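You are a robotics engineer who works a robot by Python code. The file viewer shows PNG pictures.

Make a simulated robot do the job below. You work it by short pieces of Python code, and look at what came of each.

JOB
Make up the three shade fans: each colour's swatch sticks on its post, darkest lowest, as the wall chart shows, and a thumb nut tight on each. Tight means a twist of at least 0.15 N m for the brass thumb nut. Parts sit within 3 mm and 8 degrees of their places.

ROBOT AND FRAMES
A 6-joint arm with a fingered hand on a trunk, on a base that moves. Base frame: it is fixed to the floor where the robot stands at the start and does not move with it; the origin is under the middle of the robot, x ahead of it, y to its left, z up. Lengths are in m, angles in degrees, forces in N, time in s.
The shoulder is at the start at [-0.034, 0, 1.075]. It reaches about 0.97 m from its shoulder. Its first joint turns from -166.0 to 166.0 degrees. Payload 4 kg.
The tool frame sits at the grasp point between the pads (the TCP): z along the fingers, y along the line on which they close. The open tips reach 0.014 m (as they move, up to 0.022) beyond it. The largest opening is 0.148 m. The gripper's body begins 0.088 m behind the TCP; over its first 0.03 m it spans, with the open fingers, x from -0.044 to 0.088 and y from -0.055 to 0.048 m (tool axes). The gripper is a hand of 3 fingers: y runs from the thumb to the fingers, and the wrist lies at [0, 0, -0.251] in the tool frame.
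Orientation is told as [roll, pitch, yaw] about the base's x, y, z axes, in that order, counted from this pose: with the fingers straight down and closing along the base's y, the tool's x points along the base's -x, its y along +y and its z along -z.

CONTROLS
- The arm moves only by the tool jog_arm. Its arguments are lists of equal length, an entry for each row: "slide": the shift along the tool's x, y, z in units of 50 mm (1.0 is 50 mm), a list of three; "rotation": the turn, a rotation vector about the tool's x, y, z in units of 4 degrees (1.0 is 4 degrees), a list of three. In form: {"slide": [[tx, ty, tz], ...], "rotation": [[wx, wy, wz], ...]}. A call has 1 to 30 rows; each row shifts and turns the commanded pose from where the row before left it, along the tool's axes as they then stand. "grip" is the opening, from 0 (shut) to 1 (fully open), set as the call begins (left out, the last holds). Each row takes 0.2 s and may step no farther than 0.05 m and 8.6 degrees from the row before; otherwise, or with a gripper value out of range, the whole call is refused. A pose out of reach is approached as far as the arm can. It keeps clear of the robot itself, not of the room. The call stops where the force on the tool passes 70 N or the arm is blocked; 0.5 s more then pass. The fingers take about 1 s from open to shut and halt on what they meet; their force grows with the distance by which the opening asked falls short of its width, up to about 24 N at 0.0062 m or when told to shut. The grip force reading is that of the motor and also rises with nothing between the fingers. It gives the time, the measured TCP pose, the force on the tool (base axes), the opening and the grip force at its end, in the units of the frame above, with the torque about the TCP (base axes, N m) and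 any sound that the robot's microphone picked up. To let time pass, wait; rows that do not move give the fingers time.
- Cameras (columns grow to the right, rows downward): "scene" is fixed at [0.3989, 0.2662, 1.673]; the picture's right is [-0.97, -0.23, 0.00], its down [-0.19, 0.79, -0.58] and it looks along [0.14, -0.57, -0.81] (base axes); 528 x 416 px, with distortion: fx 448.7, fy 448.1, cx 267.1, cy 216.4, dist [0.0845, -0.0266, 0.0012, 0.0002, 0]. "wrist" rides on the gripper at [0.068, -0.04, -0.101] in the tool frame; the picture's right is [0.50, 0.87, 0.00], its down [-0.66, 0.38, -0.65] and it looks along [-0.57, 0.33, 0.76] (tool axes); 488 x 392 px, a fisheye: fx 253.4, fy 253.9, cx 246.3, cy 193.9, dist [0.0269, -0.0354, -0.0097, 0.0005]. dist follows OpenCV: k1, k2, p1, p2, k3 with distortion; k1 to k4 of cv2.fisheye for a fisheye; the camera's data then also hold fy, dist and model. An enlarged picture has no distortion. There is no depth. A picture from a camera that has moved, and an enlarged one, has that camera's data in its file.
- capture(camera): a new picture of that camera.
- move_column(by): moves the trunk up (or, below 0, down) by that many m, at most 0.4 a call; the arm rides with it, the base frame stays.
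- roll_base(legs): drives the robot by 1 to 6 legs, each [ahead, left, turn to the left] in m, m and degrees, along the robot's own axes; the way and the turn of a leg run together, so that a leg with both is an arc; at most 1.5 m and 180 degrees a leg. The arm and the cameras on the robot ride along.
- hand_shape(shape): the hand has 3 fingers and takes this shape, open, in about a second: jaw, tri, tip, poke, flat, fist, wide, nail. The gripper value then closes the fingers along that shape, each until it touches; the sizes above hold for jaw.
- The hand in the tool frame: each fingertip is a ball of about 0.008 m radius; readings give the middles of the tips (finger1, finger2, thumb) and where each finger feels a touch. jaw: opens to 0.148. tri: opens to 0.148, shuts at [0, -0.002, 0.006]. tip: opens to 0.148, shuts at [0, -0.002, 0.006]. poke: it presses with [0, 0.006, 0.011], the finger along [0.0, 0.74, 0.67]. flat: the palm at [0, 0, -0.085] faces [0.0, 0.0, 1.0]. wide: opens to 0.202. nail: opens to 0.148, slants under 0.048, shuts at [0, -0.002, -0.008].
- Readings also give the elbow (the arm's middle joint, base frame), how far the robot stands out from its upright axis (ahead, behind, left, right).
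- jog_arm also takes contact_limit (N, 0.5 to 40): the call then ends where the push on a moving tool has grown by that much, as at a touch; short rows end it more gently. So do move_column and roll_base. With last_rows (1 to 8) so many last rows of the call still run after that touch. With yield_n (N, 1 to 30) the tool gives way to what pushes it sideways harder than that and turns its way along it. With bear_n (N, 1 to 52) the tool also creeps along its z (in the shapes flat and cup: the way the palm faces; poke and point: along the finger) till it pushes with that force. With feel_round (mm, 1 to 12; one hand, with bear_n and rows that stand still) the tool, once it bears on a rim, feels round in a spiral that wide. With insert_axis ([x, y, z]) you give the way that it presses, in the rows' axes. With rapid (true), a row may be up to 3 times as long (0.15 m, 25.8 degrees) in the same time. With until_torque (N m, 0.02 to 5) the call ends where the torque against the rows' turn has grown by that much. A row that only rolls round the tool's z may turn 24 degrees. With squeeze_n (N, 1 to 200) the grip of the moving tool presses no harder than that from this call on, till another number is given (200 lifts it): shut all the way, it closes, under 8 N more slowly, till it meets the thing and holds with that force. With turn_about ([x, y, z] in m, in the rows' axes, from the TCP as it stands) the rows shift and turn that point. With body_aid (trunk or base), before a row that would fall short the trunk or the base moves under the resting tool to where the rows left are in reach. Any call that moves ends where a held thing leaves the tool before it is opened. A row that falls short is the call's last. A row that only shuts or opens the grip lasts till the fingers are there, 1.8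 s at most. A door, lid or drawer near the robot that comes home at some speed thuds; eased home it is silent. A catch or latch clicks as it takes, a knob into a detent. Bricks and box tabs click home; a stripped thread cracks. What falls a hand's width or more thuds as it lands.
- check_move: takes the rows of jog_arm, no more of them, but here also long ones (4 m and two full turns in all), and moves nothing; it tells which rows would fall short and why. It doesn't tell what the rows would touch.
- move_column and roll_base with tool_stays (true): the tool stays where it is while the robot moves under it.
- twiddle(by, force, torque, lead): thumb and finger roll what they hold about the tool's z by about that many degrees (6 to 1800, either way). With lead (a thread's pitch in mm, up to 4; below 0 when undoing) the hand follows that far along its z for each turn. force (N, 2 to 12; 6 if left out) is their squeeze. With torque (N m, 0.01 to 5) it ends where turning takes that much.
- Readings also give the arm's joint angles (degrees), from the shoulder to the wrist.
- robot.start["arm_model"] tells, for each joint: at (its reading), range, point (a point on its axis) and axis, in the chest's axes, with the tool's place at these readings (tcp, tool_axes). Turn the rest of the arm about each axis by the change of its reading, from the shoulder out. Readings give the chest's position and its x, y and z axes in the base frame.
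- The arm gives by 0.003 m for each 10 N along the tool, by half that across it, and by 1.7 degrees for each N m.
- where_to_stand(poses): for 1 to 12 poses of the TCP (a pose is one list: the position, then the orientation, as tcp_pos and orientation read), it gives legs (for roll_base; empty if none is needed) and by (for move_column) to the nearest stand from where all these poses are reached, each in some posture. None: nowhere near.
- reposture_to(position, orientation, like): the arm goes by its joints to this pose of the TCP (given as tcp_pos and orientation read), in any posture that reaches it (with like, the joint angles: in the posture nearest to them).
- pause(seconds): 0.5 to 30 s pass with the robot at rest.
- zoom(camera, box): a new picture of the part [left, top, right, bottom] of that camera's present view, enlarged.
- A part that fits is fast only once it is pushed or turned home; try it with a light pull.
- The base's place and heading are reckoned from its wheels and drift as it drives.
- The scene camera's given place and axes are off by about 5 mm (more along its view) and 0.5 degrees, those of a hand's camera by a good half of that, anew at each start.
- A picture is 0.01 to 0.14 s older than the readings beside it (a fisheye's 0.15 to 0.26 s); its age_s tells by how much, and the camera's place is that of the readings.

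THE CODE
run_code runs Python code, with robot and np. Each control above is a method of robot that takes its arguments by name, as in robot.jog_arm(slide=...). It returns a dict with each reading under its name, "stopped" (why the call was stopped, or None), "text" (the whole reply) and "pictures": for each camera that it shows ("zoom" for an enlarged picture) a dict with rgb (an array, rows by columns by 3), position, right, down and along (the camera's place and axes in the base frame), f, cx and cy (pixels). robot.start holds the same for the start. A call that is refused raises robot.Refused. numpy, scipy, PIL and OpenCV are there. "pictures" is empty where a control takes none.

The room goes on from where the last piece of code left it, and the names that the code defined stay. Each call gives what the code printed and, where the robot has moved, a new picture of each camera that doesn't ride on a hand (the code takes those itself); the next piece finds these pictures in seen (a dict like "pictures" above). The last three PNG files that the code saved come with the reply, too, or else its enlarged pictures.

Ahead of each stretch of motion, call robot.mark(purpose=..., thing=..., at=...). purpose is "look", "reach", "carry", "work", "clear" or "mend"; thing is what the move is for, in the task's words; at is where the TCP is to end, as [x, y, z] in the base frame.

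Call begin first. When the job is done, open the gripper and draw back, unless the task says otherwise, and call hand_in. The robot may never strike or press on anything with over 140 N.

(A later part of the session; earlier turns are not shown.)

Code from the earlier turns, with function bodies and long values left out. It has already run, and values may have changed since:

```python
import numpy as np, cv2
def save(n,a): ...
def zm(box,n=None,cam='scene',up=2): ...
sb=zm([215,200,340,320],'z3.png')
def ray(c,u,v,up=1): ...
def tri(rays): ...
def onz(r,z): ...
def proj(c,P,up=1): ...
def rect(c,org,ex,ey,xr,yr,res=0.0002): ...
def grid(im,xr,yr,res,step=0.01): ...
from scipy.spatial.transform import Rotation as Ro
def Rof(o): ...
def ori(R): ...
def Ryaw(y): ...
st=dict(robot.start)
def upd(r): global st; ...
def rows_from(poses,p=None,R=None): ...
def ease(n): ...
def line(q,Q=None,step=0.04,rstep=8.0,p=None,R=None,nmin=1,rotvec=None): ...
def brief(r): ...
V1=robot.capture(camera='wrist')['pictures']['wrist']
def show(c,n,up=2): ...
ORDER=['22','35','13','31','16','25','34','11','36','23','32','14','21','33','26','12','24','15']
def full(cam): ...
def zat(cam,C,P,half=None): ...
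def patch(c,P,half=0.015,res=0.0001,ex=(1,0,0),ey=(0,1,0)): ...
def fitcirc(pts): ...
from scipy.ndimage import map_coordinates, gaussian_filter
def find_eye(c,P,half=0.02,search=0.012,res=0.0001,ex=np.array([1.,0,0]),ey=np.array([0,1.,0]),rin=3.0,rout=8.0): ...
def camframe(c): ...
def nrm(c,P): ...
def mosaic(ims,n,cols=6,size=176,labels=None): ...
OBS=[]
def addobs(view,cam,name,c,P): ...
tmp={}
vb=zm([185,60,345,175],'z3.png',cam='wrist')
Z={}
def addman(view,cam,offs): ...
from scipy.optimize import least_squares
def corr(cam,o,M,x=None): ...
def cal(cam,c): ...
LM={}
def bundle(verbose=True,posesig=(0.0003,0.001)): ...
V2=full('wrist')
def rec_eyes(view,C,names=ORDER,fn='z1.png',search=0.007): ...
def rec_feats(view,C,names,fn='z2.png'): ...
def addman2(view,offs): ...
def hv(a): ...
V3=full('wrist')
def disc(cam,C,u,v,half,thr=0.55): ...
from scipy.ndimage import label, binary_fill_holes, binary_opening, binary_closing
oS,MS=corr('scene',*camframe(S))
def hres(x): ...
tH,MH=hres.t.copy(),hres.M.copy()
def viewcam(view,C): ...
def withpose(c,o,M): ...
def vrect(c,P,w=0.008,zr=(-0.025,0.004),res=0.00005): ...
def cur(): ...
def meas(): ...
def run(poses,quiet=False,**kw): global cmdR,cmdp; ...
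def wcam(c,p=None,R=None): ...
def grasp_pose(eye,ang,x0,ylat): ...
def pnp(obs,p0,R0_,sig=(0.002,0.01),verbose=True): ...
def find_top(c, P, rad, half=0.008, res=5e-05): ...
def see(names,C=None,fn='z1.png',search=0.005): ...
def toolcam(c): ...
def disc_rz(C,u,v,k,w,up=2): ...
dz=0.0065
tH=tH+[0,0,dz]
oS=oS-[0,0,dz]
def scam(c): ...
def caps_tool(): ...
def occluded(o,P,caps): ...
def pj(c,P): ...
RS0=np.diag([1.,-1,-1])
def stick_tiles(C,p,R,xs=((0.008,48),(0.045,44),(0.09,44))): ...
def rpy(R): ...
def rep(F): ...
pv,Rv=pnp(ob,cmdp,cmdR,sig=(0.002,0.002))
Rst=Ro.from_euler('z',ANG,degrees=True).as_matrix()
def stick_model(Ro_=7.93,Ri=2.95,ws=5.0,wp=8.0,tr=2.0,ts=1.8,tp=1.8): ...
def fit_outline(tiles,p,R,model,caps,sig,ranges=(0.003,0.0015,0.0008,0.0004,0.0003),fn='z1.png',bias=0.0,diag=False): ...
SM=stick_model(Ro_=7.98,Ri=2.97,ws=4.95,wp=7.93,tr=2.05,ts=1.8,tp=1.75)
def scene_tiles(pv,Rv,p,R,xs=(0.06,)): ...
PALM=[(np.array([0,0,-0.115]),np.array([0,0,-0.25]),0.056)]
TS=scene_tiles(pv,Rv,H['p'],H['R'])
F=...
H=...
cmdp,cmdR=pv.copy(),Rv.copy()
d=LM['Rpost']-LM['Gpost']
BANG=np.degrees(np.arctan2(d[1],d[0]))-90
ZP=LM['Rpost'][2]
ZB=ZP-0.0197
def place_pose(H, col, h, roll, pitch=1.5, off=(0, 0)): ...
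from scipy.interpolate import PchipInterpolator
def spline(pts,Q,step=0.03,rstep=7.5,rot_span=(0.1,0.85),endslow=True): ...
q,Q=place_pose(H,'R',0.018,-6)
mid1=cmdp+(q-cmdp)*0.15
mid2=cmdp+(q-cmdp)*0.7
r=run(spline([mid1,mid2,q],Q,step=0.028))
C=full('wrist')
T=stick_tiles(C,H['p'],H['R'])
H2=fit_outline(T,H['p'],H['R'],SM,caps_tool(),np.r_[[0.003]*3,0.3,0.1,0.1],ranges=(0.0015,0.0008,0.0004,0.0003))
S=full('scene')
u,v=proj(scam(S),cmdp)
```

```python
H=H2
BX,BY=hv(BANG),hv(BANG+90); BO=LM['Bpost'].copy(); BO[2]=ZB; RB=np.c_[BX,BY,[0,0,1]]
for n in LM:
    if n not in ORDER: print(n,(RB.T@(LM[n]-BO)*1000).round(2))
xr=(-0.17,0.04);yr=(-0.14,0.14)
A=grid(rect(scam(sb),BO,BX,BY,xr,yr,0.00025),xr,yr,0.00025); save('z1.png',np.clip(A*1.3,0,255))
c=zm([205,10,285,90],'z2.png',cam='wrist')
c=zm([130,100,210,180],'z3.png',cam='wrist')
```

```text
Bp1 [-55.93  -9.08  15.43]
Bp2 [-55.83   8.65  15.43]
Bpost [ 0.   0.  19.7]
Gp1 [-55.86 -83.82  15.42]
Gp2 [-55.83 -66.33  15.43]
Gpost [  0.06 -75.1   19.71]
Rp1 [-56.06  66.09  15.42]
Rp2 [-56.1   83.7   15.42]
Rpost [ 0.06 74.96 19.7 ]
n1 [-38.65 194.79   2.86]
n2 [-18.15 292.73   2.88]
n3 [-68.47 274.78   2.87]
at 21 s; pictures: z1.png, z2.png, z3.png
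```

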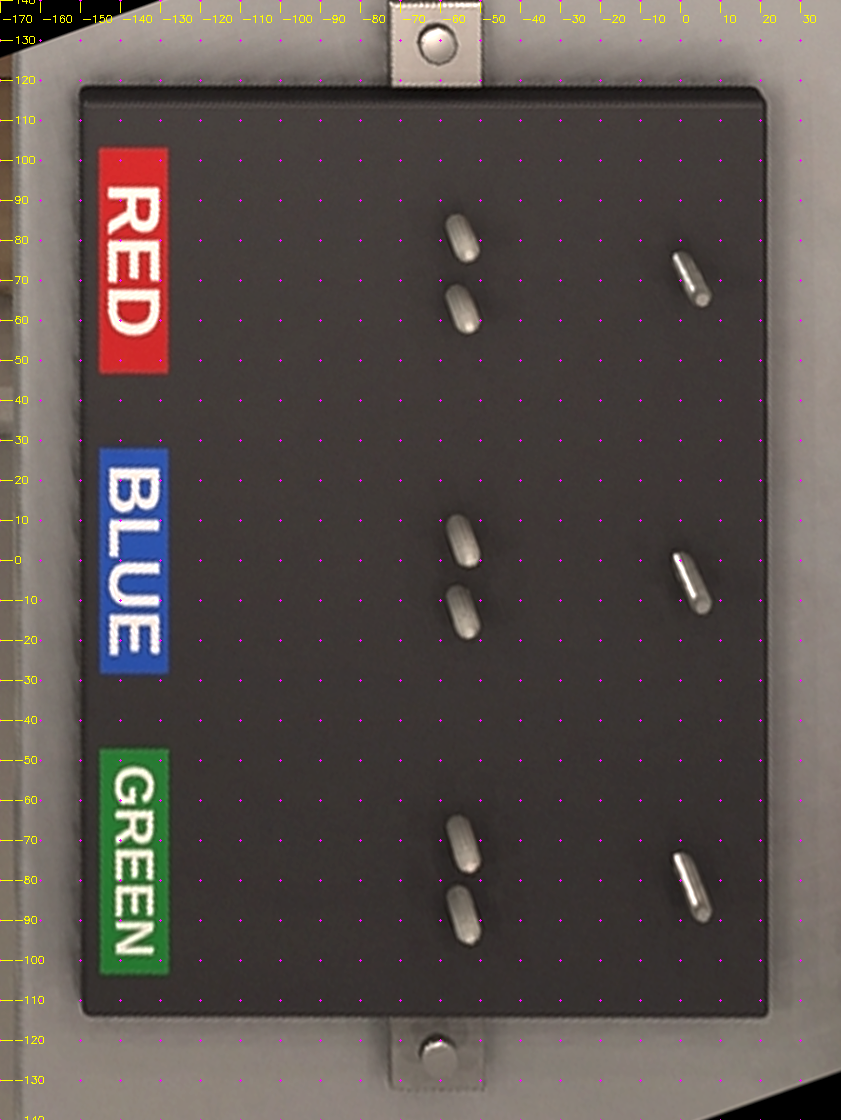

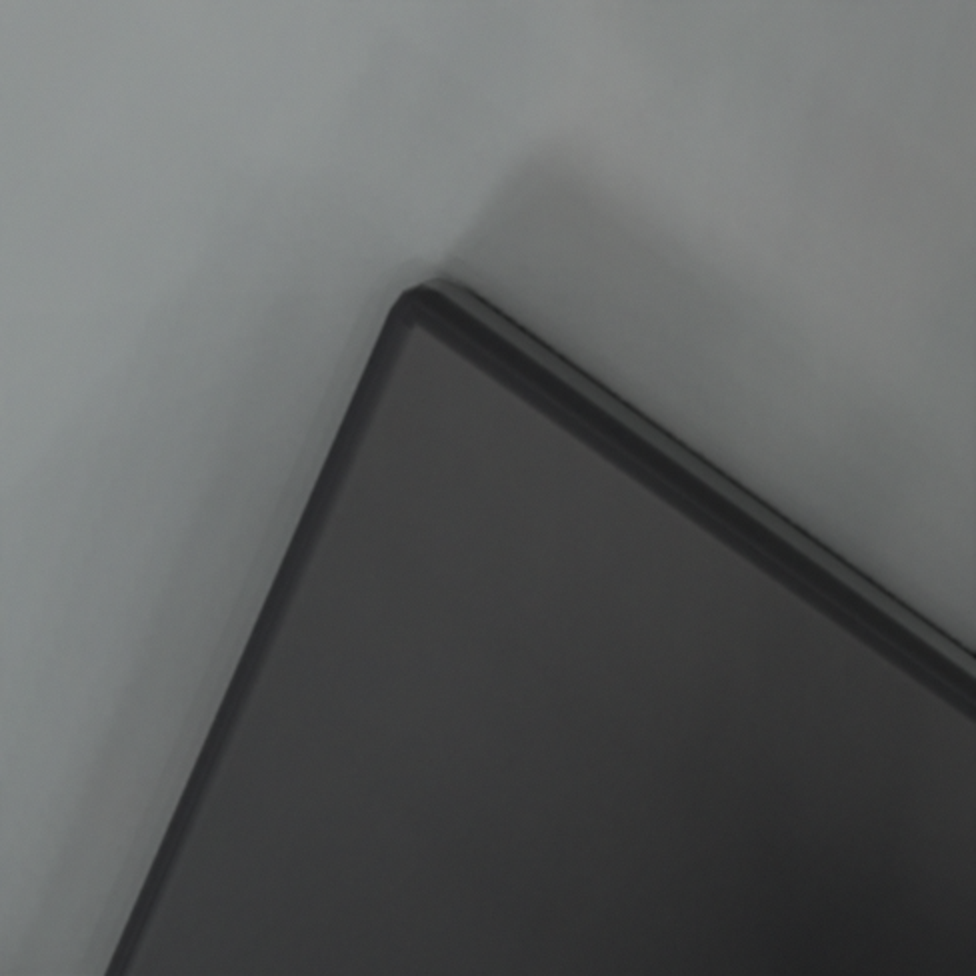

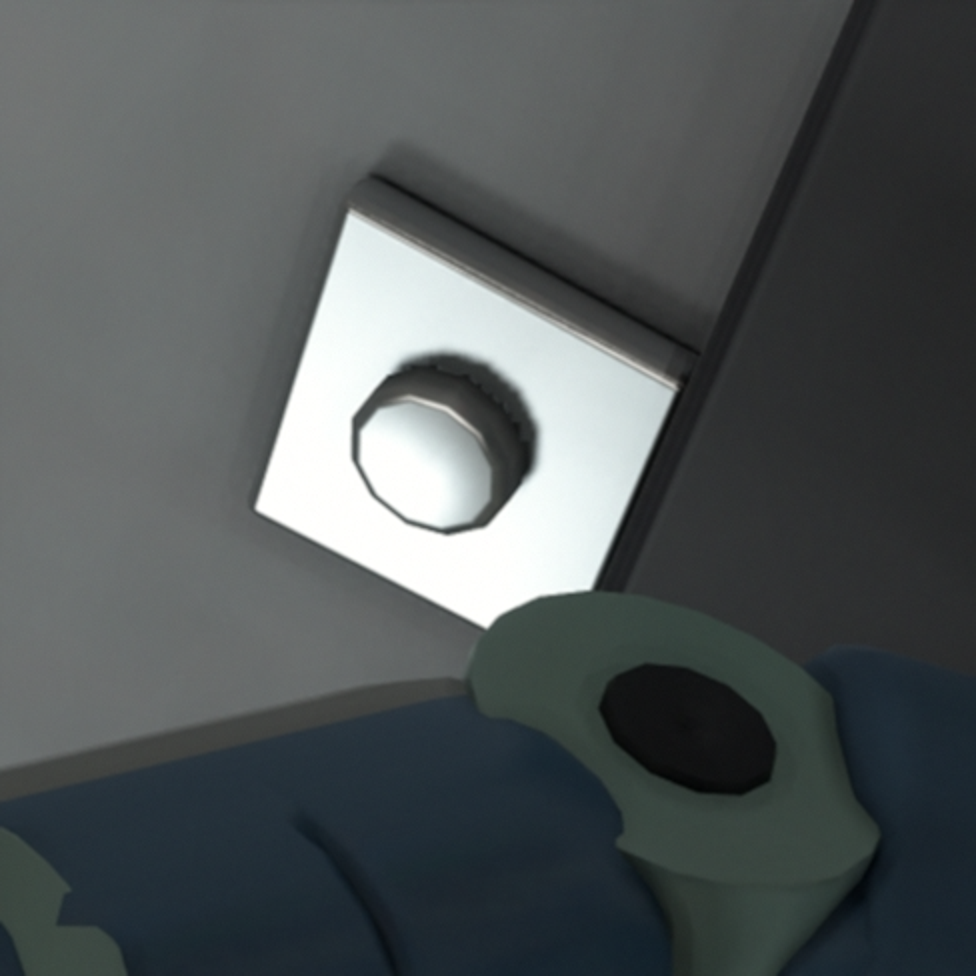

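```python
from scipy.spatial import ConvexHull
def lathe(c,prof,n=32,ph=0):
    t=np.arange(n)*2*np.pi/n+ph
    return np.vstack([np.c_[c[0]+r*np.cos(t),c[1]+r*np.sin(t),np.full(n,c[2]+z)] for r,z in prof])
def B2W(x,y,z=0): return BO+RB@np.array([x,y,z])/1000
COLY={'R':75,'B':0,'G':-75}
OBJ={}
for col,y in COLY.items():
    OBJ[col+'post']=(lathe(B2W(0.04,y-0.04),[(0.00245,0),(0.00245,0.0182),(0.0015,0.0197)]),1.0,1)
    for k,s in (('p1',-1),('p2',1)): OBJ[col+k]=(lathe(B2W(-55.95,y-0.06+s*8.8),[(0.00295,0),(0.00295,0.0124),(0.001,0.0154)]),1.0,1)
    OBJ[col+'lab']=(np.array([B2W(x,y+yy,0.2) for x in (-145.2,-128.1) for yy in (-28.15,28.15)]),0.5,0)
def boxpts(x0,x1,y0,y1,z0,z1,r):
    out=[]
    for a in np.radians([0,22.5,45,67.5,90]):
        i=r*(1-np.cos(a)); h=r*(1-np.sin(a))
        for z in (z1-h,z0+h): out+=[B2W(x,y,z) for x in (x0+i,x1-i) for y in (y0+i,y1-i)]
    return np.array(out)
OBJ['board']=(boxpts(-150,22,-115,115,-8,0,1.5),0.25,-1)
def sil(c,V,step):
    uv,dep=pj(c,V)
    if dep.min()<0.005:
        m=dep>=0.005
        if m.sum()<4: return None
        V=V[m];uv=uv[m]
    h=ConvexHull(uv).vertices; P=[];N=[];acc=0
    for a,b in zip(h,np.roll(h,-1)):
        L=np.linalg.norm(V[b]-V[a]); t=uv[b]-uv[a]; t/=np.linalg.norm(t)+1e-12
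        while acc<L: P.append(V[a]+(V[b]-V[a])*acc/L);N.append([t[1],-t[0]]);acc+=step
        acc-=L
    return np.array(P),np.array(N)
def edge_at(im,uv,n2,k,pol):
    ss=np.arange(-k-1,k+1.5,0.5); q=uv+ss[:,None]*n2
    pr=np.stack([map_coordinates(im[...,j],[q[:,1],q[:,0]],order=1,mode='nearest') for j in range(3)],1)
    if pr.max(1).min()<3: return None
    gr=np.gradient(pr,axis=0)*2; gm=np.linalg.norm(gr,axis=1)
    if pol: gm=gm*np.where(gr.sum(1)*pol<0,1,0.4)
    jj=1+int(np.argmax((gm*np.exp(-0.5*(ss/(1.3*k))**2))[1:-1]))
    while 1<jj<len(ss)-2 and gm[jj+1]>gm[jj]: jj+=1
    while 1<jj<len(ss)-2 and gm[jj-1]>gm[jj]: jj-=1
    if gm[jj]<2.5 or gm[jj]<gm[jj-1] or gm[jj]<gm[jj+1]: return None
    den=gm[jj-1]-2*gm[jj]+gm[jj+1]; return uv+(ss[jj]+(0.25*(gm[jj-1]-gm[jj+1])/den if den<0 else 0))*n2,gm[jj]
def stick_caps(p,R):
    m=p-R[:,2]*0.001
    return [(m,m,0.009)]+[(m-R[:,0]*a,m-R[:,0]*(a+0.03),0.006) for a in (0.005,0.035)]+[(m-R[:,0]*0.072,m-R[:,0]*0.115,0.009)]
STACK={'R':0,'B':0,'G':0}
def world_caps():
    out=[]
    for col,k in STACK.items():
        for i in range(k): out+=stick_caps(B2W(0,COLY[col],2*i+2),RB)
    return out
def locate_board(C,p0,R0_,held=None,ranges=(0.003,0.0015,0.0007,0.0004),sig=(0.003,0.012),fn='z2.png',verbose=True,extra=None):
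    Cw=wcam(C,p0,R0_); capsT=caps_tool()+(stick_caps(held['p'],held['R']) if held else [])
    capsW=lambda p,R:[(p+R@a,p+R@b,r) for a,b,r in capsT]
    cw=capsW(p0,R0_); items=[]
    want=[(B2W(0,y,8),34,[col+'post']) for col,y in COLY.items()]+[(B2W(-56,y,7),34,[col+'p1',col+'p2']) for col,y in COLY.items()]+[(B2W(-137,y,0),34,[col+'lab']) for col,y in COLY.items()]
    want+=[(B2W(x,y,0),44,['board']) for x,y in ((10,103),(10,-103),(22,35),(22,-35),(-30,115))]
    wc_=world_caps()
    for P,h,names in want:
        if (P-Cw['position'])@Cw['along']<0.3*np.linalg.norm(P-Cw['position']): continue
        if names!=['board'] and all(occluded(Cw['position'],OBJ[n][0],cw+wc_).mean()>0.9 for n in names): continue
        c=zat('wrist',Cw,P,half=h)
        if c is not None: items.append((c,names,gaussian_filter(c['rgb'].astype(np.float32),(1.2,1.2,0))))
    x=np.zeros(6); pose=lambda x:(p0+x[:3],Ro.from_rotvec(x[3:]).as_matrix()@R0_)
    for rg in ranges:
        p,R=pose(x); A=[]; nm=[]; cw=capsW(p,R)
        for ti,(c,names,im) in enumerate(items):
            c=wcam(c,p,R)
            for n in names:
                V,wt,pol=OBJ[n]; s_=sil(c,V,0.003 if n=='board' else 0.002 if 'lab' in n else 0.0008)
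                if s_ is None: continue
                P,N=s_; uv,dep=pj(c,P); ok=(uv.min(1)>12)&(uv.max(1)<im.shape[0]-12)&~occluded(c['position'],P,cw+wc_)
                for i in np.nonzero(ok)[0]:
                    e=edge_at(im,uv[i],N[i],max(3,rg*c['f']/np.linalg.norm(P[i]-c['position'])),pol)
                    if e: A.append((ti,*P[i],*e[0],*N[i],min(1,e[1]/8)*(wt if rg<0.001 else max(wt,0.7)),dep[i]**2/np.linalg.norm(P[i]-c['position'])/c['f'])); nm.append(n)
        A=np.array(A); ti=A[:,0].astype(int); nm=np.array(nm)
        def f(x,raw=False):
            p,R=pose(x); e=np.zeros(len(A))
            for t,(c,_,_) in enumerate(items):
                m=ti==t
                if m.any(): e[m]=((pj(wcam(c,p,R),A[m,1:4])[0]-A[m,4:6])*A[m,6:8]).sum(1)
            e*=A[:,9]
            if raw: return e
            u=e/max(rg/6,0.00007); u=np.sign(u)*np.sqrt(np.log1p(u*u))*A[:,8]; ex=[]
            for P,xy,sg in (extra or []):
                q=(R@MH).T@(P-p-R@tH); ex+=list(np.arcsinh((q[:2]/q[2]-xy)*q[2]**2/np.linalg.norm(q)/sg))
            return np.r_[u,ex,x[:3]/sig[0],x[3:]/sig[1]]
        s=least_squares(f,x,x_scale=np.r_[[1e-3]*3,[1e-2]*3]); x=s.x
    p,R=pose(x); e=f(x,True); sd=np.sqrt(np.diag(np.linalg.inv(s.jac.T@s.jac)))
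    if verbose: print('board dp',(x[:3]*1000).round(2),'drot',np.degrees(x[3:]).round(2),'sd',(sd[:3]*1000).round(2),np.degrees(sd[3:]).round(2),' '.join('%s:%d/%+.2f/%.2f'%(n,(nm==n).sum(),-np.median(e[nm==n])*1000,np.median(np.abs(e[nm==n]))*1000) for n in sorted(set(nm))))
    if fn:
        ims=[]
        for t,(c,_,_) in enumerate(items):
            vis=np.clip(c['rgb']*1.4,0,255).astype(np.uint8)
            for a,ee in zip(A[ti==t],e[ti==t]): cv2.circle(vis,(int(round(a[4])),int(round(a[5]))),2,(0,255,0) if abs(ee)<1.5e-4 else (255,0,0),-1)
            ims.append(vis)
        mosaic(ims,fn,cols=4,size=270)
    return p,R
def eye_err(p,R,H,col):
    mid=p+R@(H['p']-H['R'][:,2]*0.001); Rs=R@H['R']; d=RB.T@(mid-LM[col+'post'])*1000; at=RB.T@(mid-Rs[:,0]*0.056-LM[col+'post'])*1000
    print('eye vs post (mm): along %.2f across %.2f underside over top %.2f | at pins across %.2f h %.2f | rpy'%(d[0],d[1],d[2]-1,at[1],at[2]-1+19.7),Ro.from_matrix(RB.T@Rs).as_euler('xyz',degrees=True).round(1)); return d,at
pv,Rv=locate_board(C,cmdp,cmdR,H)
eye_err(pv,Rv,H,'R')
TS=scene_tiles(pv,Rv,H['p'],H['R'],xs=(0.0,0.08))
F=fit_outline(TS,H['p'],H['R'],SM,caps_tool()+PALM,np.r_[[0.001]*3,0.003,0.003,0.01],ranges=(0.0015,0.0008,0.0004)); rep(F); rep(H)
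```

```text
board dp [0.35 0.03 0.96] drot [-0.31 -0.88  0.03] sd [0.03 0.03 0.07] [0.02 0.03 0.01] Blab:13/+0.02/0.26 Bp1:59/-0.00/0.06 Bp2:59/-0.01/0.05 Glab:31/-0.00/0.01 Rlab:31/+0.02/0.03 Rpost:43/+0.02/0.03 board:170/-0.23/0.24
eye vs post (mm): along 0.28 across 0.12 underside over top 19.38 | at pins across 0.07 h 39.37 | rpy [-8.   0.3  0.1]
eye(tool mm) [33.3593 -2.8114 -0.3268] rpy [-13.99  -0.35   0.72] n 118 inl 0.81 mad 0.047 b -0.001 sd [0.13 0.29 0.44] [0.17 0.15 0.06]
eye(tool mm) [33.2015 -4.7595 -3.751 ] rpy [-13.97  -0.83   0.39] n 277 inl 0.81 mad 0.051 b -0.004 sd [0.03 0.04 0.1 ] [0.22 0.06 0.01]
at 21 s; pictures: z2.png, z1.png
```

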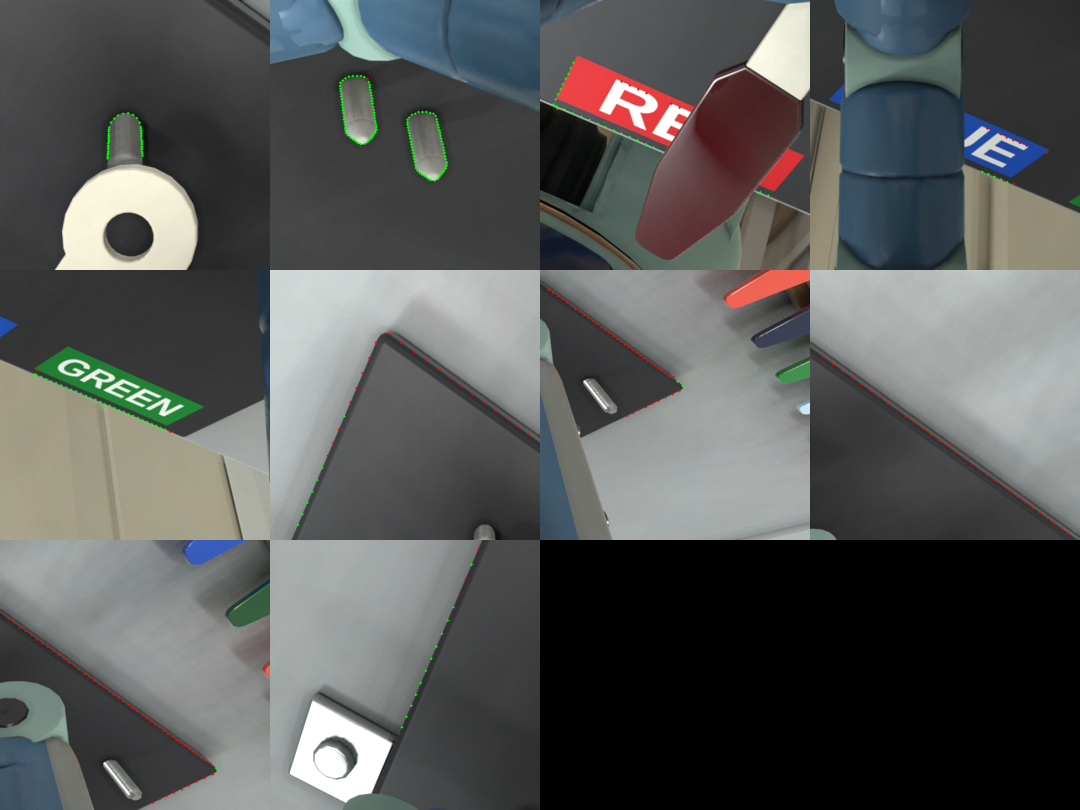

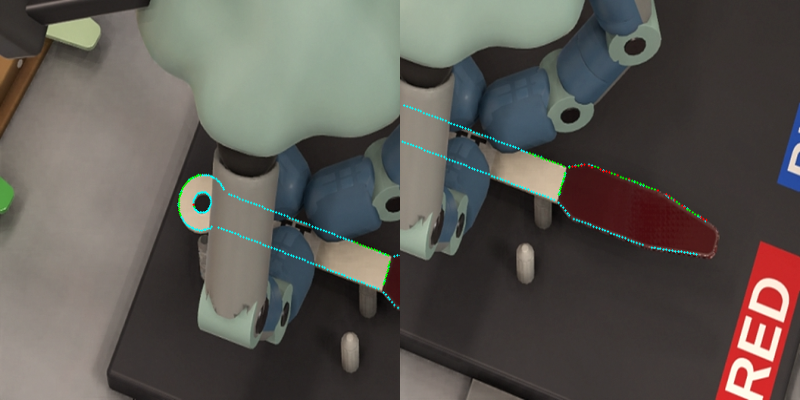

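```python
def caps_tool():
    out=[]
    for tip,a in zip(st['fingertips'],(30,150,-90)):
        tip=np.array(tip); er=np.array([np.cos(np.radians(a)),np.sin(np.radians(a)),0]); r=tip@er
        dj=tip+0.0207*er+[0,0,-0.0054]; mj=(0.047+0.6*r)*er+[0,0,-0.043]; bs=0.034*er+[0,0,-0.09]
        out+=[(tip+0.002*er,dj,0.0115),(dj,mj,0.0105),(mj,bs,0.0105)]
    return out
_edge_at=edge_at
def edge_at(im,uv,n2,k,pol):
    if pol!=0: return _edge_at(im,uv,n2,k,pol)
    ss=np.arange(-k-1,k+1.5,0.5); q=uv+ss[:,None]*n2
    pr=np.stack([map_coordinates(im[...,j],[q[:,1],q[:,0]],order=1,mode='nearest') for j in range(3)],1)
    ch=pr.max(1)-pr.min(1); gm=-np.gradient(ch)*2
    out=np.minimum(np.arange(len(ss))+7,len(ss)-1); dark=pr.max(1)[out]<0.9*np.maximum.accumulate(pr.max(1))
    gm=gm*np.where(dark&(np.gradient(pr.sum(1))<0),1,0.0)
    jj=1+int(np.argmax(gm[1:-1]))
    if gm[jj]<3 or gm[jj]<gm[jj-1] or gm[jj]<gm[jj+1]: return None
    den=gm[jj-1]-2*gm[jj]+gm[jj+1]; return uv+(ss[jj]+(0.25*(gm[jj-1]-gm[jj+1])/den if den<0 else 0))*n2,gm[jj]
def find_nut(c,P,half=0.02,res=0.0002):
    im=patch(c,P,half,res).astype(np.float32); br=gaussian_filter(im[...,0],1.0); gold=(im[...,0]-im[...,2])>30
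    if gold.sum()<3000: return None
    g=binary_fill_holes(binary_closing(gold,iterations=3)); top=np.percentile(br[gold],70)
    from scipy.ndimage import binary_erosion
    m=binary_opening(binary_erosion(g,iterations=12)&(br<0.55*top),iterations=4); L,n=label(m); best=None
    for i in range(1,n+1):
        ys,xs=np.nonzero(L==i); a=len(ys)*res*res
        if 18e-6<a<36e-6 and abs(xs.std()-ys.std())<1.2: best=(xs.mean(),ys.mean())
    return None if best is None else np.asarray(P)+[best[0]*res-half,half-best[1]*res,0]
NUTS=['n1','n2','n3']
def nut_obs(C,p,R):
    Cw=wcam(C,p,R); out=[]
    for n in NUTS:
        if (LM[n]-Cw['position'])@Cw['along']<0.4*np.linalg.norm(LM[n]-Cw['position']): continue
        c=zat('wrist',Cw,LM[n],half=30)
        if c is None: continue
        c=wcam(c,p,R); Q=find_nut(c,LM[n])
        if Q is not None: out.append((LM[n].copy(),nrm(c,Q),0.00004))
    return out
OBJ['board']=(boxpts(-150,22,-115,115,-8,0,1.5),0.1,-1)
ex=nut_obs(C,cmdp,cmdR); print(len(ex))
pv,Rv=locate_board(C,cmdp,cmdR,H,extra=ex,ranges=(0.004,0.002,0.001,0.0006,0.0004))
eye_err(pv,Rv,H,'R')
print([((nrm(wcam(C,pv,Rv),P)-xy)*150).round(2) for P,xy,_ in ex])
TS=scene_tiles(pv,Rv,H['p'],H['R'],xs=(0.0,0.08))
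F=fit_outline(TS,H['p'],H['R'],SM,caps_tool()+PALM,np.r_[[0.001]*3,0.003,0.003,0.01],ranges=(0.0015,0.0008,0.0004)); rep(F); rep(H)
d=Rv@(F['p']-H['p']); los=(pv+Rv@H['p']-oS); los/=np.linalg.norm(los); print('scene miss across its view',(d-los*(d@los))*1000)
```

```text
0
board dp [ 0.62 -0.23  0.29] drot [-0.2   0.22  0.07] sd [0.03 0.02 0.05] [0.02 0.02 0.01] Blab:28/-0.04/0.04 Bp1:59/-0.00/0.03 Bp2:59/-0.02/0.03 Bpost:10/-0.02/0.02 Glab:74/-0.02/0.03 Gpost:61/+0.01/0.05 Rlab:45/-0.04/0.04 Rpost:41/+0.01/0.02 board:138/-0.45/0.46
eye vs post (mm): along 0.62 across -0.08 underside over top 18.07 | at pins across -0.16 h 39.14 | rpy [-8.1  1.4  0.1]
[]
eye(tool mm) [32.4302 -4.2347 -3.2271] rpy [-14.08  -0.78   0.38] n 131 inl 0.84 mad 0.043 b -0.001 sd [0.15 0.29 0.45] [0.17 0.15 0.06]
eye(tool mm) [33.2015 -4.7595 -3.751 ] rpy [-13.97  -0.83   0.39] n 277 inl 0.81 mad 0.051 b -0.004 sd [0.03 0.04 0.1 ] [0.22 0.06 0.01]
scene miss across its view [-0.9353 -0.1292 -0.1216]
at 21 s; pictures: z2.png, z1.png
```

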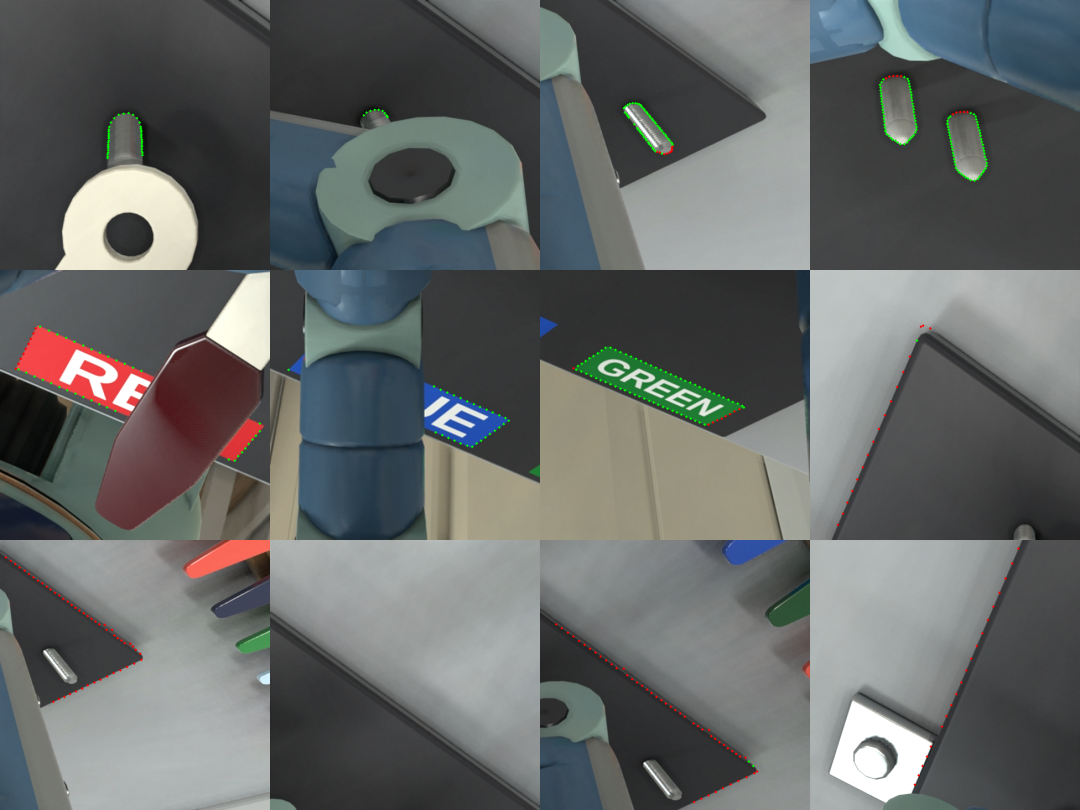

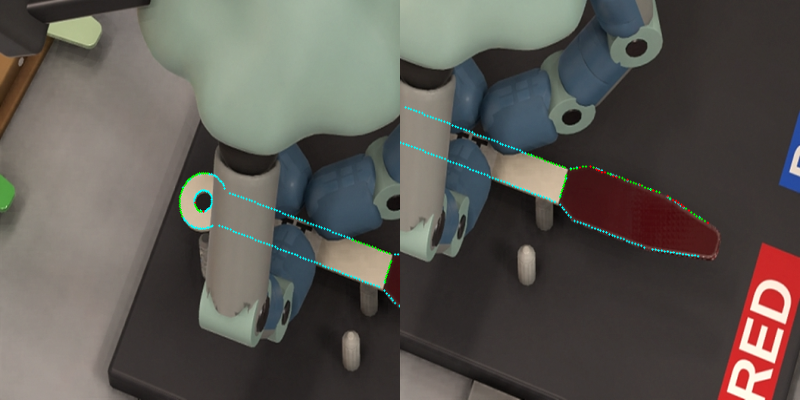

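```python
ims=[];lab=[]
Cw=wcam(C,pv,Rv)
for n,h in (('n1',0.016),('n3',0.016),('Gpost',0.008),('Bp1',0.008),('Bp2',0.008)):
    c=wcam(zat('wrist',Cw,LM[n],half=30),pv,Rv); im=np.clip(patch(c,LM[n],h,h/130)*1.3,0,255).astype(np.uint8); im[130,125:136]=(255,0,0); im[125:136,130]=(255,0,0); ims.append(im); lab.append(n)
S=full('scene')
for n in ('Rpost','Rp2','Bpost','Gpost'):
    c=scam(zat('scene',scam(S),LM[n],half=24)); im=np.clip(patch(c,LM[n],0.008,0.008/130)*1.5,0,255).astype(np.uint8); im[130,125:136]=(255,0,0); im[125:136,130]=(255,0,0); ims.append(im); lab.append('S'+n)
mosaic(ims,'z1.png',cols=4,size=260,labels=lab)
ims=[]
for P,names in ((B2W(0,75,12),['Rpost']),(B2W(-56,0,7),['Bp1','Bp2']),(B2W(0,-75,8),['Gpost'])):
    c=wcam(zat('wrist',Cw,P,half=20),pv,Rv); vis=np.clip(c['rgb']*1.6,0,255).astype(np.uint8)
    for n in names:
        for u,v in pj(c,sil(c,OBJ[n][0],0.0007)[0])[0]: cv2.circle(vis,(int(round(u)),int(round(v))),1,(255,0,0),-1)
    ims.append(vis)
mosaic(ims,'z2.png',cols=3,size=420)
```

```text
at 21 s; pictures: z1.png, z2.png
```

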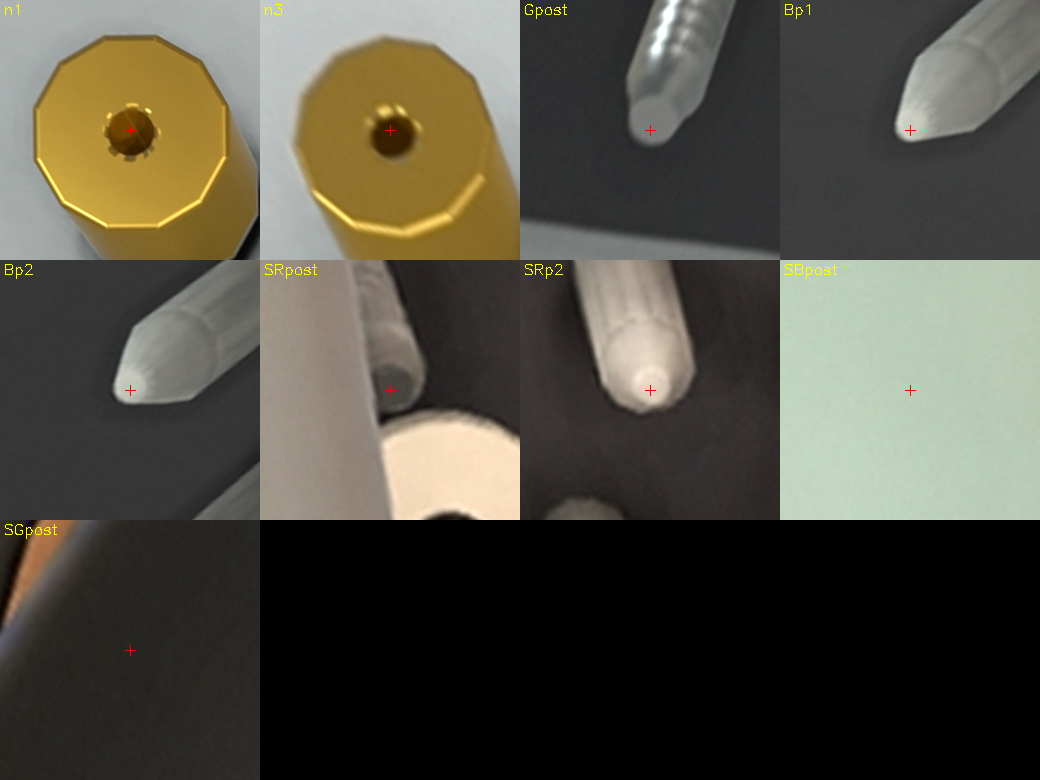

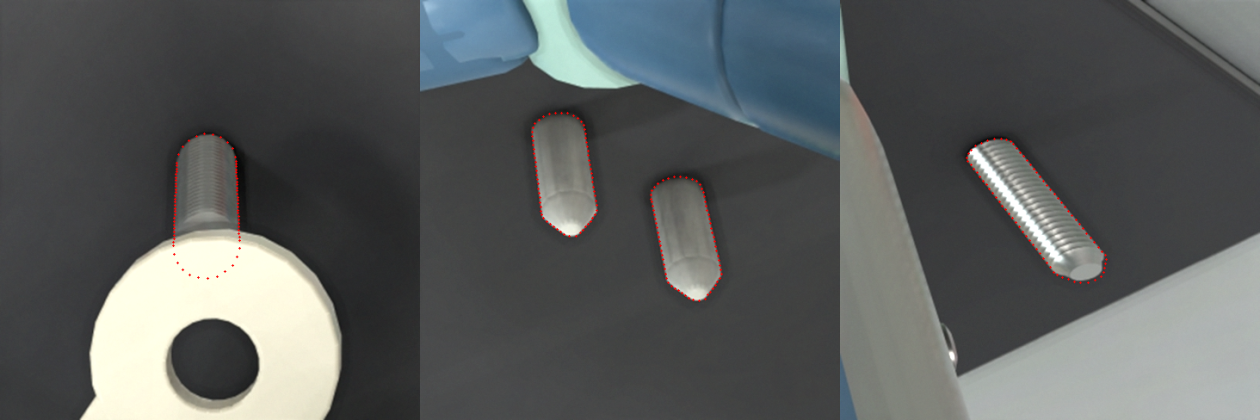

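```python
ims=[];lab=[]
for n in ('Rp2','n1','n2','n3'):
    for c,l in ((Z['S',n][0],'old'),(zat('scene',scam(S),LM[n],half=24),'new'),(zat('scene',scam(S),LM[n]+[0.02,0.01,0],half=30),'new2')):
        im=np.clip(patch(scam(c),LM[n],0.005,0.005/130)*1.3,0,255).astype(np.uint8); im[130,125:136]=(255,0,0); im[125:136,130]=(255,0,0); ims.append(im); lab.append(n+l); print(n,l,c['f'],c['cx'],c['cy'],c['position'],c['along'])
mosaic(ims,'z1.png',cols=6,size=200,labels=lab)
for n in ('22','35','13'):
    for k in range(2):
        c=scam(zat('scene',scam(S),LM[n]+[0.01*k,0,0],half=30)); e=find_eye(c,LM[n],half=0.013,search=0.004); print(n,(e['P']-LM[n])*1000)
    c=scam(tmp['scene',n][0]); e=find_eye(c,LM[n],half=0.013,search=0.004); print(n,'old',(e['P']-LM[n])*1000)
```

```text
Rp2 old 4942.4 304.2 -509.0 [0.3989 0.2662 1.673 ] [ 0.136  -0.566  -0.8131]
Rp2 new 4942.4 302.4 -509.5 [0.3989 0.2662 1.673 ] [ 0.136  -0.566  -0.8131]
Rp2 new2 3952.6 385.9 -385.8 [0.3989 0.2662 1.673 ] [ 0.136  -0.566  -0.8131]
n1 old 4967.9 605.3 -1032.1 [0.3989 0.2662 1.673 ] [ 0.136  -0.566  -0.8131]
n1 new 4967.9 605.3 -1032.1 [0.3989 0.2662 1.673 ] [ 0.136  -0.566  -0.8131]
n1 new2 3968.9 634.1 -805.7 [0.3989 0.2662 1.673 ] [ 0.136  -0.566  -0.8131]
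n2 old 4985.2 936.2 -1514.6 [0.3989 0.2662 1.673 ] [ 0.136  -0.566  -0.8131]
n2 new 4985.2 937.2 -1514.2 [0.3989 0.2662 1.673 ] [ 0.136  -0.566  -0.8131]
n2 new2 3990.9 906.7 -1196.1 [0.3989 0.2662 1.673 ] [ 0.136  -0.566  -0.8131]
n3 old 4985.2 623.8 -1516.9 [0.3989 0.2662 1.673 ] [ 0.136  -0.566  -0.8131]
n3 new 4985.2 623.8 -1515.0 [0.3989 0.2662 1.673 ] [ 0.136  -0.566  -0.8131]
n3 new2 3985.4 655.0 -1194.8 [0.3989 0.2662 1.673 ] [ 0.136  -0.566  -0.8131]
22 [ 0.0374 -0.0086  0.    ]
22 [-0.1157  0.0407  0.    ]
22 old [ 0.0513 -0.0133  0.    ]
35 [-0.103   0.0793  0.    ]
35 [-0.0998  0.0744  0.    ]
35 old [-0.0986  0.0758  0.    ]
13 [-0.0213  0.0087  0.    ]
13 [-0.109   0.0846  0.    ]
13 old [-0.0304 -0.0025  0.    ]
at 21 s; pictures: z1.png
```

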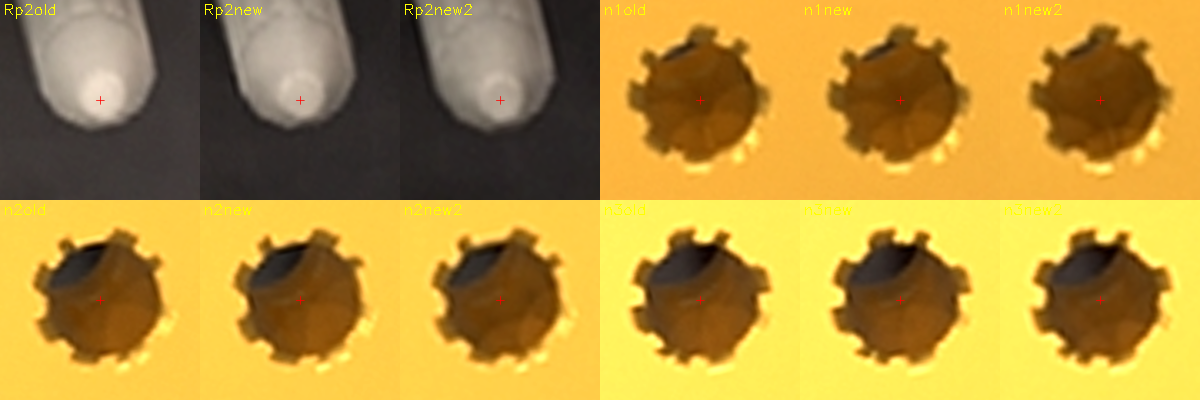

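```python
def shiftz(c): return withpose(c,c['position']-[0,0,dz],camframe(c)[1])
VW={}
def intr(c): return {k:c[k] for k in ('f','cx','cy','rgb')}
def names_for(n): return [n] if 'post' in n else [n[0]+'p1',n[0]+'p2']
VW['S']=dict(pose=(oS.copy(),MS.copy()),tiles=[(intr(Z[k][0]),[k[1]]) for k in Z if k[0]=='S' and k[1][0]!='n']+[(intr(sb),['Rlab','Blab','Glab'])],caps=[])
for v,Cv in (('V1',V1),('V2',V2),('V3',V3)):
    c=shiftz(viewcam(v,Cv)); VW[v]=dict(pose=camframe(c),tiles=[(intr(Z[k][0]),[k[1]]) for k in Z if k[0]==v and k[1][0]!='n'],caps=[])
VW['V1']['tiles'].append((intr(vb),['Blab']))
Cw=wcam(C,pv,Rv); tl=[]
for P,names in ((B2W(0,75,12),['Rpost']),(B2W(0,0,2),['Bpost']),(B2W(-56,0,7),['Bp1','Bp2']),(B2W(0,-75,8),['Gpost']),(B2W(-137,75),['Rlab']),(B2W(-137,0),['Blab']),(B2W(-137,-75),['Glab'])): tl.append((intr(zat('wrist',Cw,P,half=34)),names))
VW['V5']=dict(pose=camframe(Cw),tiles=tl,caps=[(pv+Rv@a,pv+Rv@b,r) for a,b,r in caps_tool()+stick_caps(H['p'],H['R'])])
PT=[(o[0],o[2],o[5]) for o in OBS if o[2] in ORDER]
# nut tops: centre of the 12-gon top face, by its outline on the far side and its hole
def nut_hole(c,P,half=0.016,res=0.0001):
    im=patch(c,P,half,res); g=gaussian_filter(im[...,0].astype(np.float32),1.5); n=g.shape[0]; k=0.001/res
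    m=int(9*k); yy,xx=np.mgrid[-m:m+1,-m:m+1]; rr=np.hypot(xx,yy)/k; T=np.zeros(rr.shape,np.float32); a=rr<2.7; b=(rr>4)&(rr<9); T[a]=-1/a.sum(); T[b]=1/b.sum()
    sc=cv2.filter2D(g,-1,T); Y,X=np.mgrid[:n,:n]; sc[np.hypot(X-n/2,Y-n/2)>0.006/res]=-1e9; v,u=np.unravel_index(np.argmax(sc),sc.shape); cc=np.array([u,v],float)
    if sc[v,u]<25 or (im[int(v),int(min(n-1,u+6*k)),0].astype(int)-im[int(v),int(min(n-1,u+6*k)),2])<25: return None
    for it in range(2):
        pts=[]; rs=np.arange(1.8*k,4.2*k,0.25)
        for t in np.linspace(0,2*np.pi,96,endpoint=False):
            d=np.array([np.cos(t),np.sin(t)]); q=cc+rs[:,None]*d; pr=map_coordinates(g,[q[:,1],q[:,0]],order=1); j=np.argmax(np.gradient(pr)); pts.append(cc+rs[j]*d)
        cc,r,sd,fr=fitcirc(pts)
    vis=im.copy(); cv2.circle(vis,(int(cc[0]*8),int(cc[1]*8)),int(r*8),(255,0,0),1,cv2.LINE_AA,3)
    return dict(P=np.asarray(P)+[cc[0]*res-half,half-cc[1]*res,0],r=r/k,sd=sd/k,vis=vis)
ims=[]
for v,n,c in [(k[0],k[1],intr(Z[k][0])) for k in Z if k[1][0]=='n']+[('V5',n,intr(zat('wrist',Cw,LM[n],half=30))) for n in ('n1','n3')]:
    c=withpose(c,*VW[v]['pose']); e=nut_hole(c,LM[n])
    if e: print(v,n,((e['P']-LM[n])*1000).round(2),round(e['r'],2),round(e['sd'],2)); PT.append((v,n,nrm(c,e['P']))); ims.append(e['vis'])
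mosaic(ims,'z1.png',cols=5,size=220)
G0=dict(hp=19.7,hq=15.2,qx=-56.,qy=8.8,rp=2.45,rq=2.95,lx0=-145.2,lx1=-128.1,ly=28.15,lz=0.2,zb=0.1,zq=0.1)
def objs(G,bo,rb):
    W=lambda x,y,z=0: bo+rb@np.array([x,y,z])/1000; O={}
    for col,y in COLY.items():
        O[col+'post']=(lathe(W(0,y),np.array([(G['rp'],G['zb']),(G['rp'],G['hp']-1.5),(G['rp']-0.97,G['hp'])])/1000),1.0,1)
        for k,s in (('p1',-1),('p2',1)): O[col+k]=(lathe(W(G['qx'],y+s*G['qy']),np.array([(G['rq'],G['zq']),(G['rq'],G['hq']-3),(G['rq']-1.95,G['hq'])])/1000),1.0,1)
        O[col+'lab']=(np.array([W(x,y+yy,G['lz']) for x in (G['lx0'],G['lx1']) for yy in (-G['ly'],G['ly'])]),0.6,0)
    return O
def sil2(c,V,step):
    uv,dep=pj(c,V); h=ConvexHull(uv).vertices; out=[];acc=0
    for a,b in zip(h,np.roll(h,-1)):
        L=np.linalg.norm(V[b]-V[a]); t=uv[b]-uv[a]; t/=np.linalg.norm(t)+1e-12
        while acc<L: out.append((a,b,acc/L,t[1],-t[0]));acc+=step
        acc-=L
    return np.array(out)
gk=list(G0); vk=list(VW); x=np.zeros(4+len(gk)+9+6*len(vk))
def unp(x):
    G={k:G0[k]+x[4+i]*1000 for i,k in enumerate(gk)}; bo=BO+x[:3]; rb=Ro.from_euler('z',x[3]).as_matrix()@RB; j=4+len(gk)
    L=dict(LM); 
    for i,n in enumerate(('n1','n2','n3')): L[n]=LM[n]+x[j+3*i:j+3*i+3]
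    j+=9; Vp={v:(VW[v]['pose'][0]+x[j+6*i:j+6*i+3],Ro.from_rotvec(x[j+6*i+3:j+6*i+6]).as_matrix()@VW[v]['pose'][1]) for i,v in enumerate(vk)}
    return G,bo,rb,L,Vp
for rg in (0.0008,0.0005,0.0004):
    G,bo,rb,L,Vp=unp(x); O=objs(G,bo,rb); ME=[]
    for v in vk:
        for c0,names in VW[v]['tiles']:
            c=withpose(c0,*Vp[v]); im=gaussian_filter(c['rgb'].astype(np.float32),(1.2,1.2,0))
            for n in names:
                V,wt,pol=O[n]; s2=sil2(c,V,0.002 if 'lab' in n else 0.0007); a,b=s2[:,0].astype(int),s2[:,1].astype(int); P=V[a]+(V[b]-V[a])*s2[:,2:3]; uv,dep=pj(c,P)
                ok=(uv.min(1)>12)&(uv[:,0]<im.shape[1]-12)&(uv[:,1]<im.shape[0]-12)&~occluded(c['position'],P,VW[v]['caps']); rows=[]
                for i in np.nonzero(ok)[0]:
                    e=edge_at(im,uv[i],s2[i,3:5],max(3,rg*c['f']/np.linalg.norm(P[i]-c['position'])),pol)
                    if e: rows.append((*s2[i],*e[0],min(1,e[1]/8)*wt,dep[i]**2/np.linalg.norm(P[i]-c['position'])/c['f']))
                if rows: ME.append((v,c0,n,np.array(rows)))
    def f(x,raw=False):
        G,bo,rb,L,Vp=unp(x); O=objs(G,bo,rb); out=[];rw=[]
        for v,c0,n,A in ME:
            V=O[n][0]; a,b=A[:,0].astype(int),A[:,1].astype(int); e=((pj(withpose(c0,*Vp[v]),V[a]+(V[b]-V[a])*A[:,2:3])[0]-A[:,5:7])*A[:,3:5]).sum(1)*A[:,8]
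            u=e/0.0001; out.append(np.sign(u)*np.sqrt(np.log1p(u*u))*A[:,7]*0.5); rw.append((v,n,len(e),round(float(np.median(np.abs(e)))*1000,2)))
        for v,n,xy in PT:
            o,M=Vp[v]; q=M.T@(L[n]-o); e=(q[:2]/q[2]-xy)*q[2]**2/np.linalg.norm(q); out.append(np.arcsinh(e/(0.00006 if n in ORDER else 0.0001)))
            if n not in ORDER: rw.append((v,n,(e*1000).round(2)))
        if raw: return rw
        zn=np.array([L[n][2] for n in ('n1','n2','n3')])
        return np.concatenate(out+[x/0.003,(zn-zn.mean())/0.00002,[(G['lz']-0.2)/0.02]])
    s=least_squares(f,x,x_scale=1e-3); x=s.x
G,bo,rb,L,Vp=unp(x); print({k:round(v,2) for k,v in G.items()},x[:3]*1000,np.degrees(x[3])); print(f(x,True))
j=4+len(gk); print(x[j:j+9]*1000)
for i,v in enumerate(vk): print(v,x[j+9+6*i:j+12+6*i]*1000,np.degrees(x[j+12+6*i:j+15+6*i]))
```

```text
S n1 [-0.13  0.14  0.  ] 3.13 0.37
S n2 [0.05 0.09 0.  ] 3.1 0.39
S n3 [-0.06  0.07  0.  ] 3.15 0.38
V1 n1 [-0.1   0.05  0.  ] 2.86 0.04
V1 n2 [-0.13  0.01  0.  ] 2.76 0.06
V1 n3 [-0.57 -0.38  0.  ] 2.67 0.14
V3 n1 [ 0.07 -0.12  0.  ] 2.79 0.1
V5 n1 [-0.   -0.33  0.  ] 3.03 0.28
V5 n3 [ 0.37 -0.68  0.  ] 2.69 0.13
{'hp': np.float64(19.48), 'hq': np.float64(15.45), 'qx': np.float64(-55.99), 'qy': np.float64(8.81), 'rp': np.float64(2.46), 'rq': np.float64(2.94), 'lx0': np.float64(-145.46), 'lx1': np.float64(-128.32), 'ly': np.float64(28.07), 'lz': np.float64(0.2), 'zb': np.float64(0.32), 'zq': np.float64(0.39)} [ 0.1345 -0.0368  0.5539] 0.02546289546476921
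[('S', 'Gpost', 74, 0.05), ('S', 'Bpost', 72, 0.1), ('S', 'Rpost', 70, 0.04), ('S', 'Gp1', 69, 0.04), ('S', 'Gp2', 69, 0.07), ('S', 'Bp1', 61, 0.05), ('S', 'Bp2', 61, 0.06), ('S', 'Rp1', 61, 0.03), ('S', 'Rp2', 61, 0.04), ('S', 'Rlab', 74, 0.14), ('S', 'Blab', 74, 0.08), ('S', 'Glab', 74, 0.22), ('V1', 'Bpost', 73, 0.03), ('V1', 'Rpost', 71, 0.03), ('V1', 'Gp1', 61, 0.03), ('V1', 'Gp2', 61, 0.03), ('V1', 'Bp1', 61, 0.03), ('V1', 'Bp2', 61, 0.03), ('V1', 'Rp1', 61, 0.05), ('V1', 'Rp2', 61, 0.04), ('V1', 'Blab', 65, 0.14), ('V2', 'Rpost', 64, 0.03), ('V2', 'Bpost', 72, 0.03), ('V2', 'Gpost', 76, 0.03), ('V2', 'Rp1', 61, 0.02), ('V2', 'Rp2', 61, 0.07), ('V2', 'Bp2', 70, 0.02), ('V2', 'Gp1', 66, 0.06), ('V2', 'Gp2', 40, 0.07), ('V3', 'Rpost', 73, 0.03), ('V3', 'Bpost', 75, 0.06), ('V3', 'Gpost', 75, 0.05), ('V3', 'Rp1', 56, 0.06), ('V3', 'Rp2', 53, 0.08), ('V3', 'Bp1', 64, 0.03), ('V3', 'Bp2', 61, 0.04), ('V5', 'Rpost', 45, 0.01), ('V5', 'Bpost', 8, 0.02), ('V5', 'Bp1', 66, 0.02), ('V5', 'Bp2', 66, 0.02), ('V5', 'Gpost', 70, 0.02), ('V5', 'Rlab', 45, 0.03), ('V5', 'Blab', 28, 0.02), ('V5', 'Glab', 74, 0.03), ('S', 'n1', array([ 0.01, -0.03])), ('S', 'n2', array([0.  , 0.02])), ('S', 'n3', array([ 0., -0.])), ('V1', 'n1', array([-0.09, -0.08])), ('V1', 'n2', array([-0.02,  0.01])), ('V1', 'n3', array([0.12, 0.12])), ('V3', 'n1', array([-0.02, -0.03])), ('V5', 'n1', array([-0.03, -0.04])), ('V5', 'n3', array([0.01, 0.09]))]
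[-0.0816  0.0344  0.3509  0.0865  0.0403  0.3384 -0.0064 -0.0299  0.3428]
S [ 1.8417 -0.4715  0.9048] [ 0.0287  0.1204 -0.0007]
V1 [0.7208 0.0559 0.6642] [ 0.0142  0.1153 -0.0248]
V2 [0.8068 0.0651 0.2886] [-0.0193  0.1975 -0.0298]
V3 [ 0.2468 -0.0172 -0.067 ] [0.0211 0.1111 0.0016]
V5 [0.0417 0.0541 0.776 ] [-0.004  -0.0236  0.0158]
at 21 s; pictures: z1.png
```

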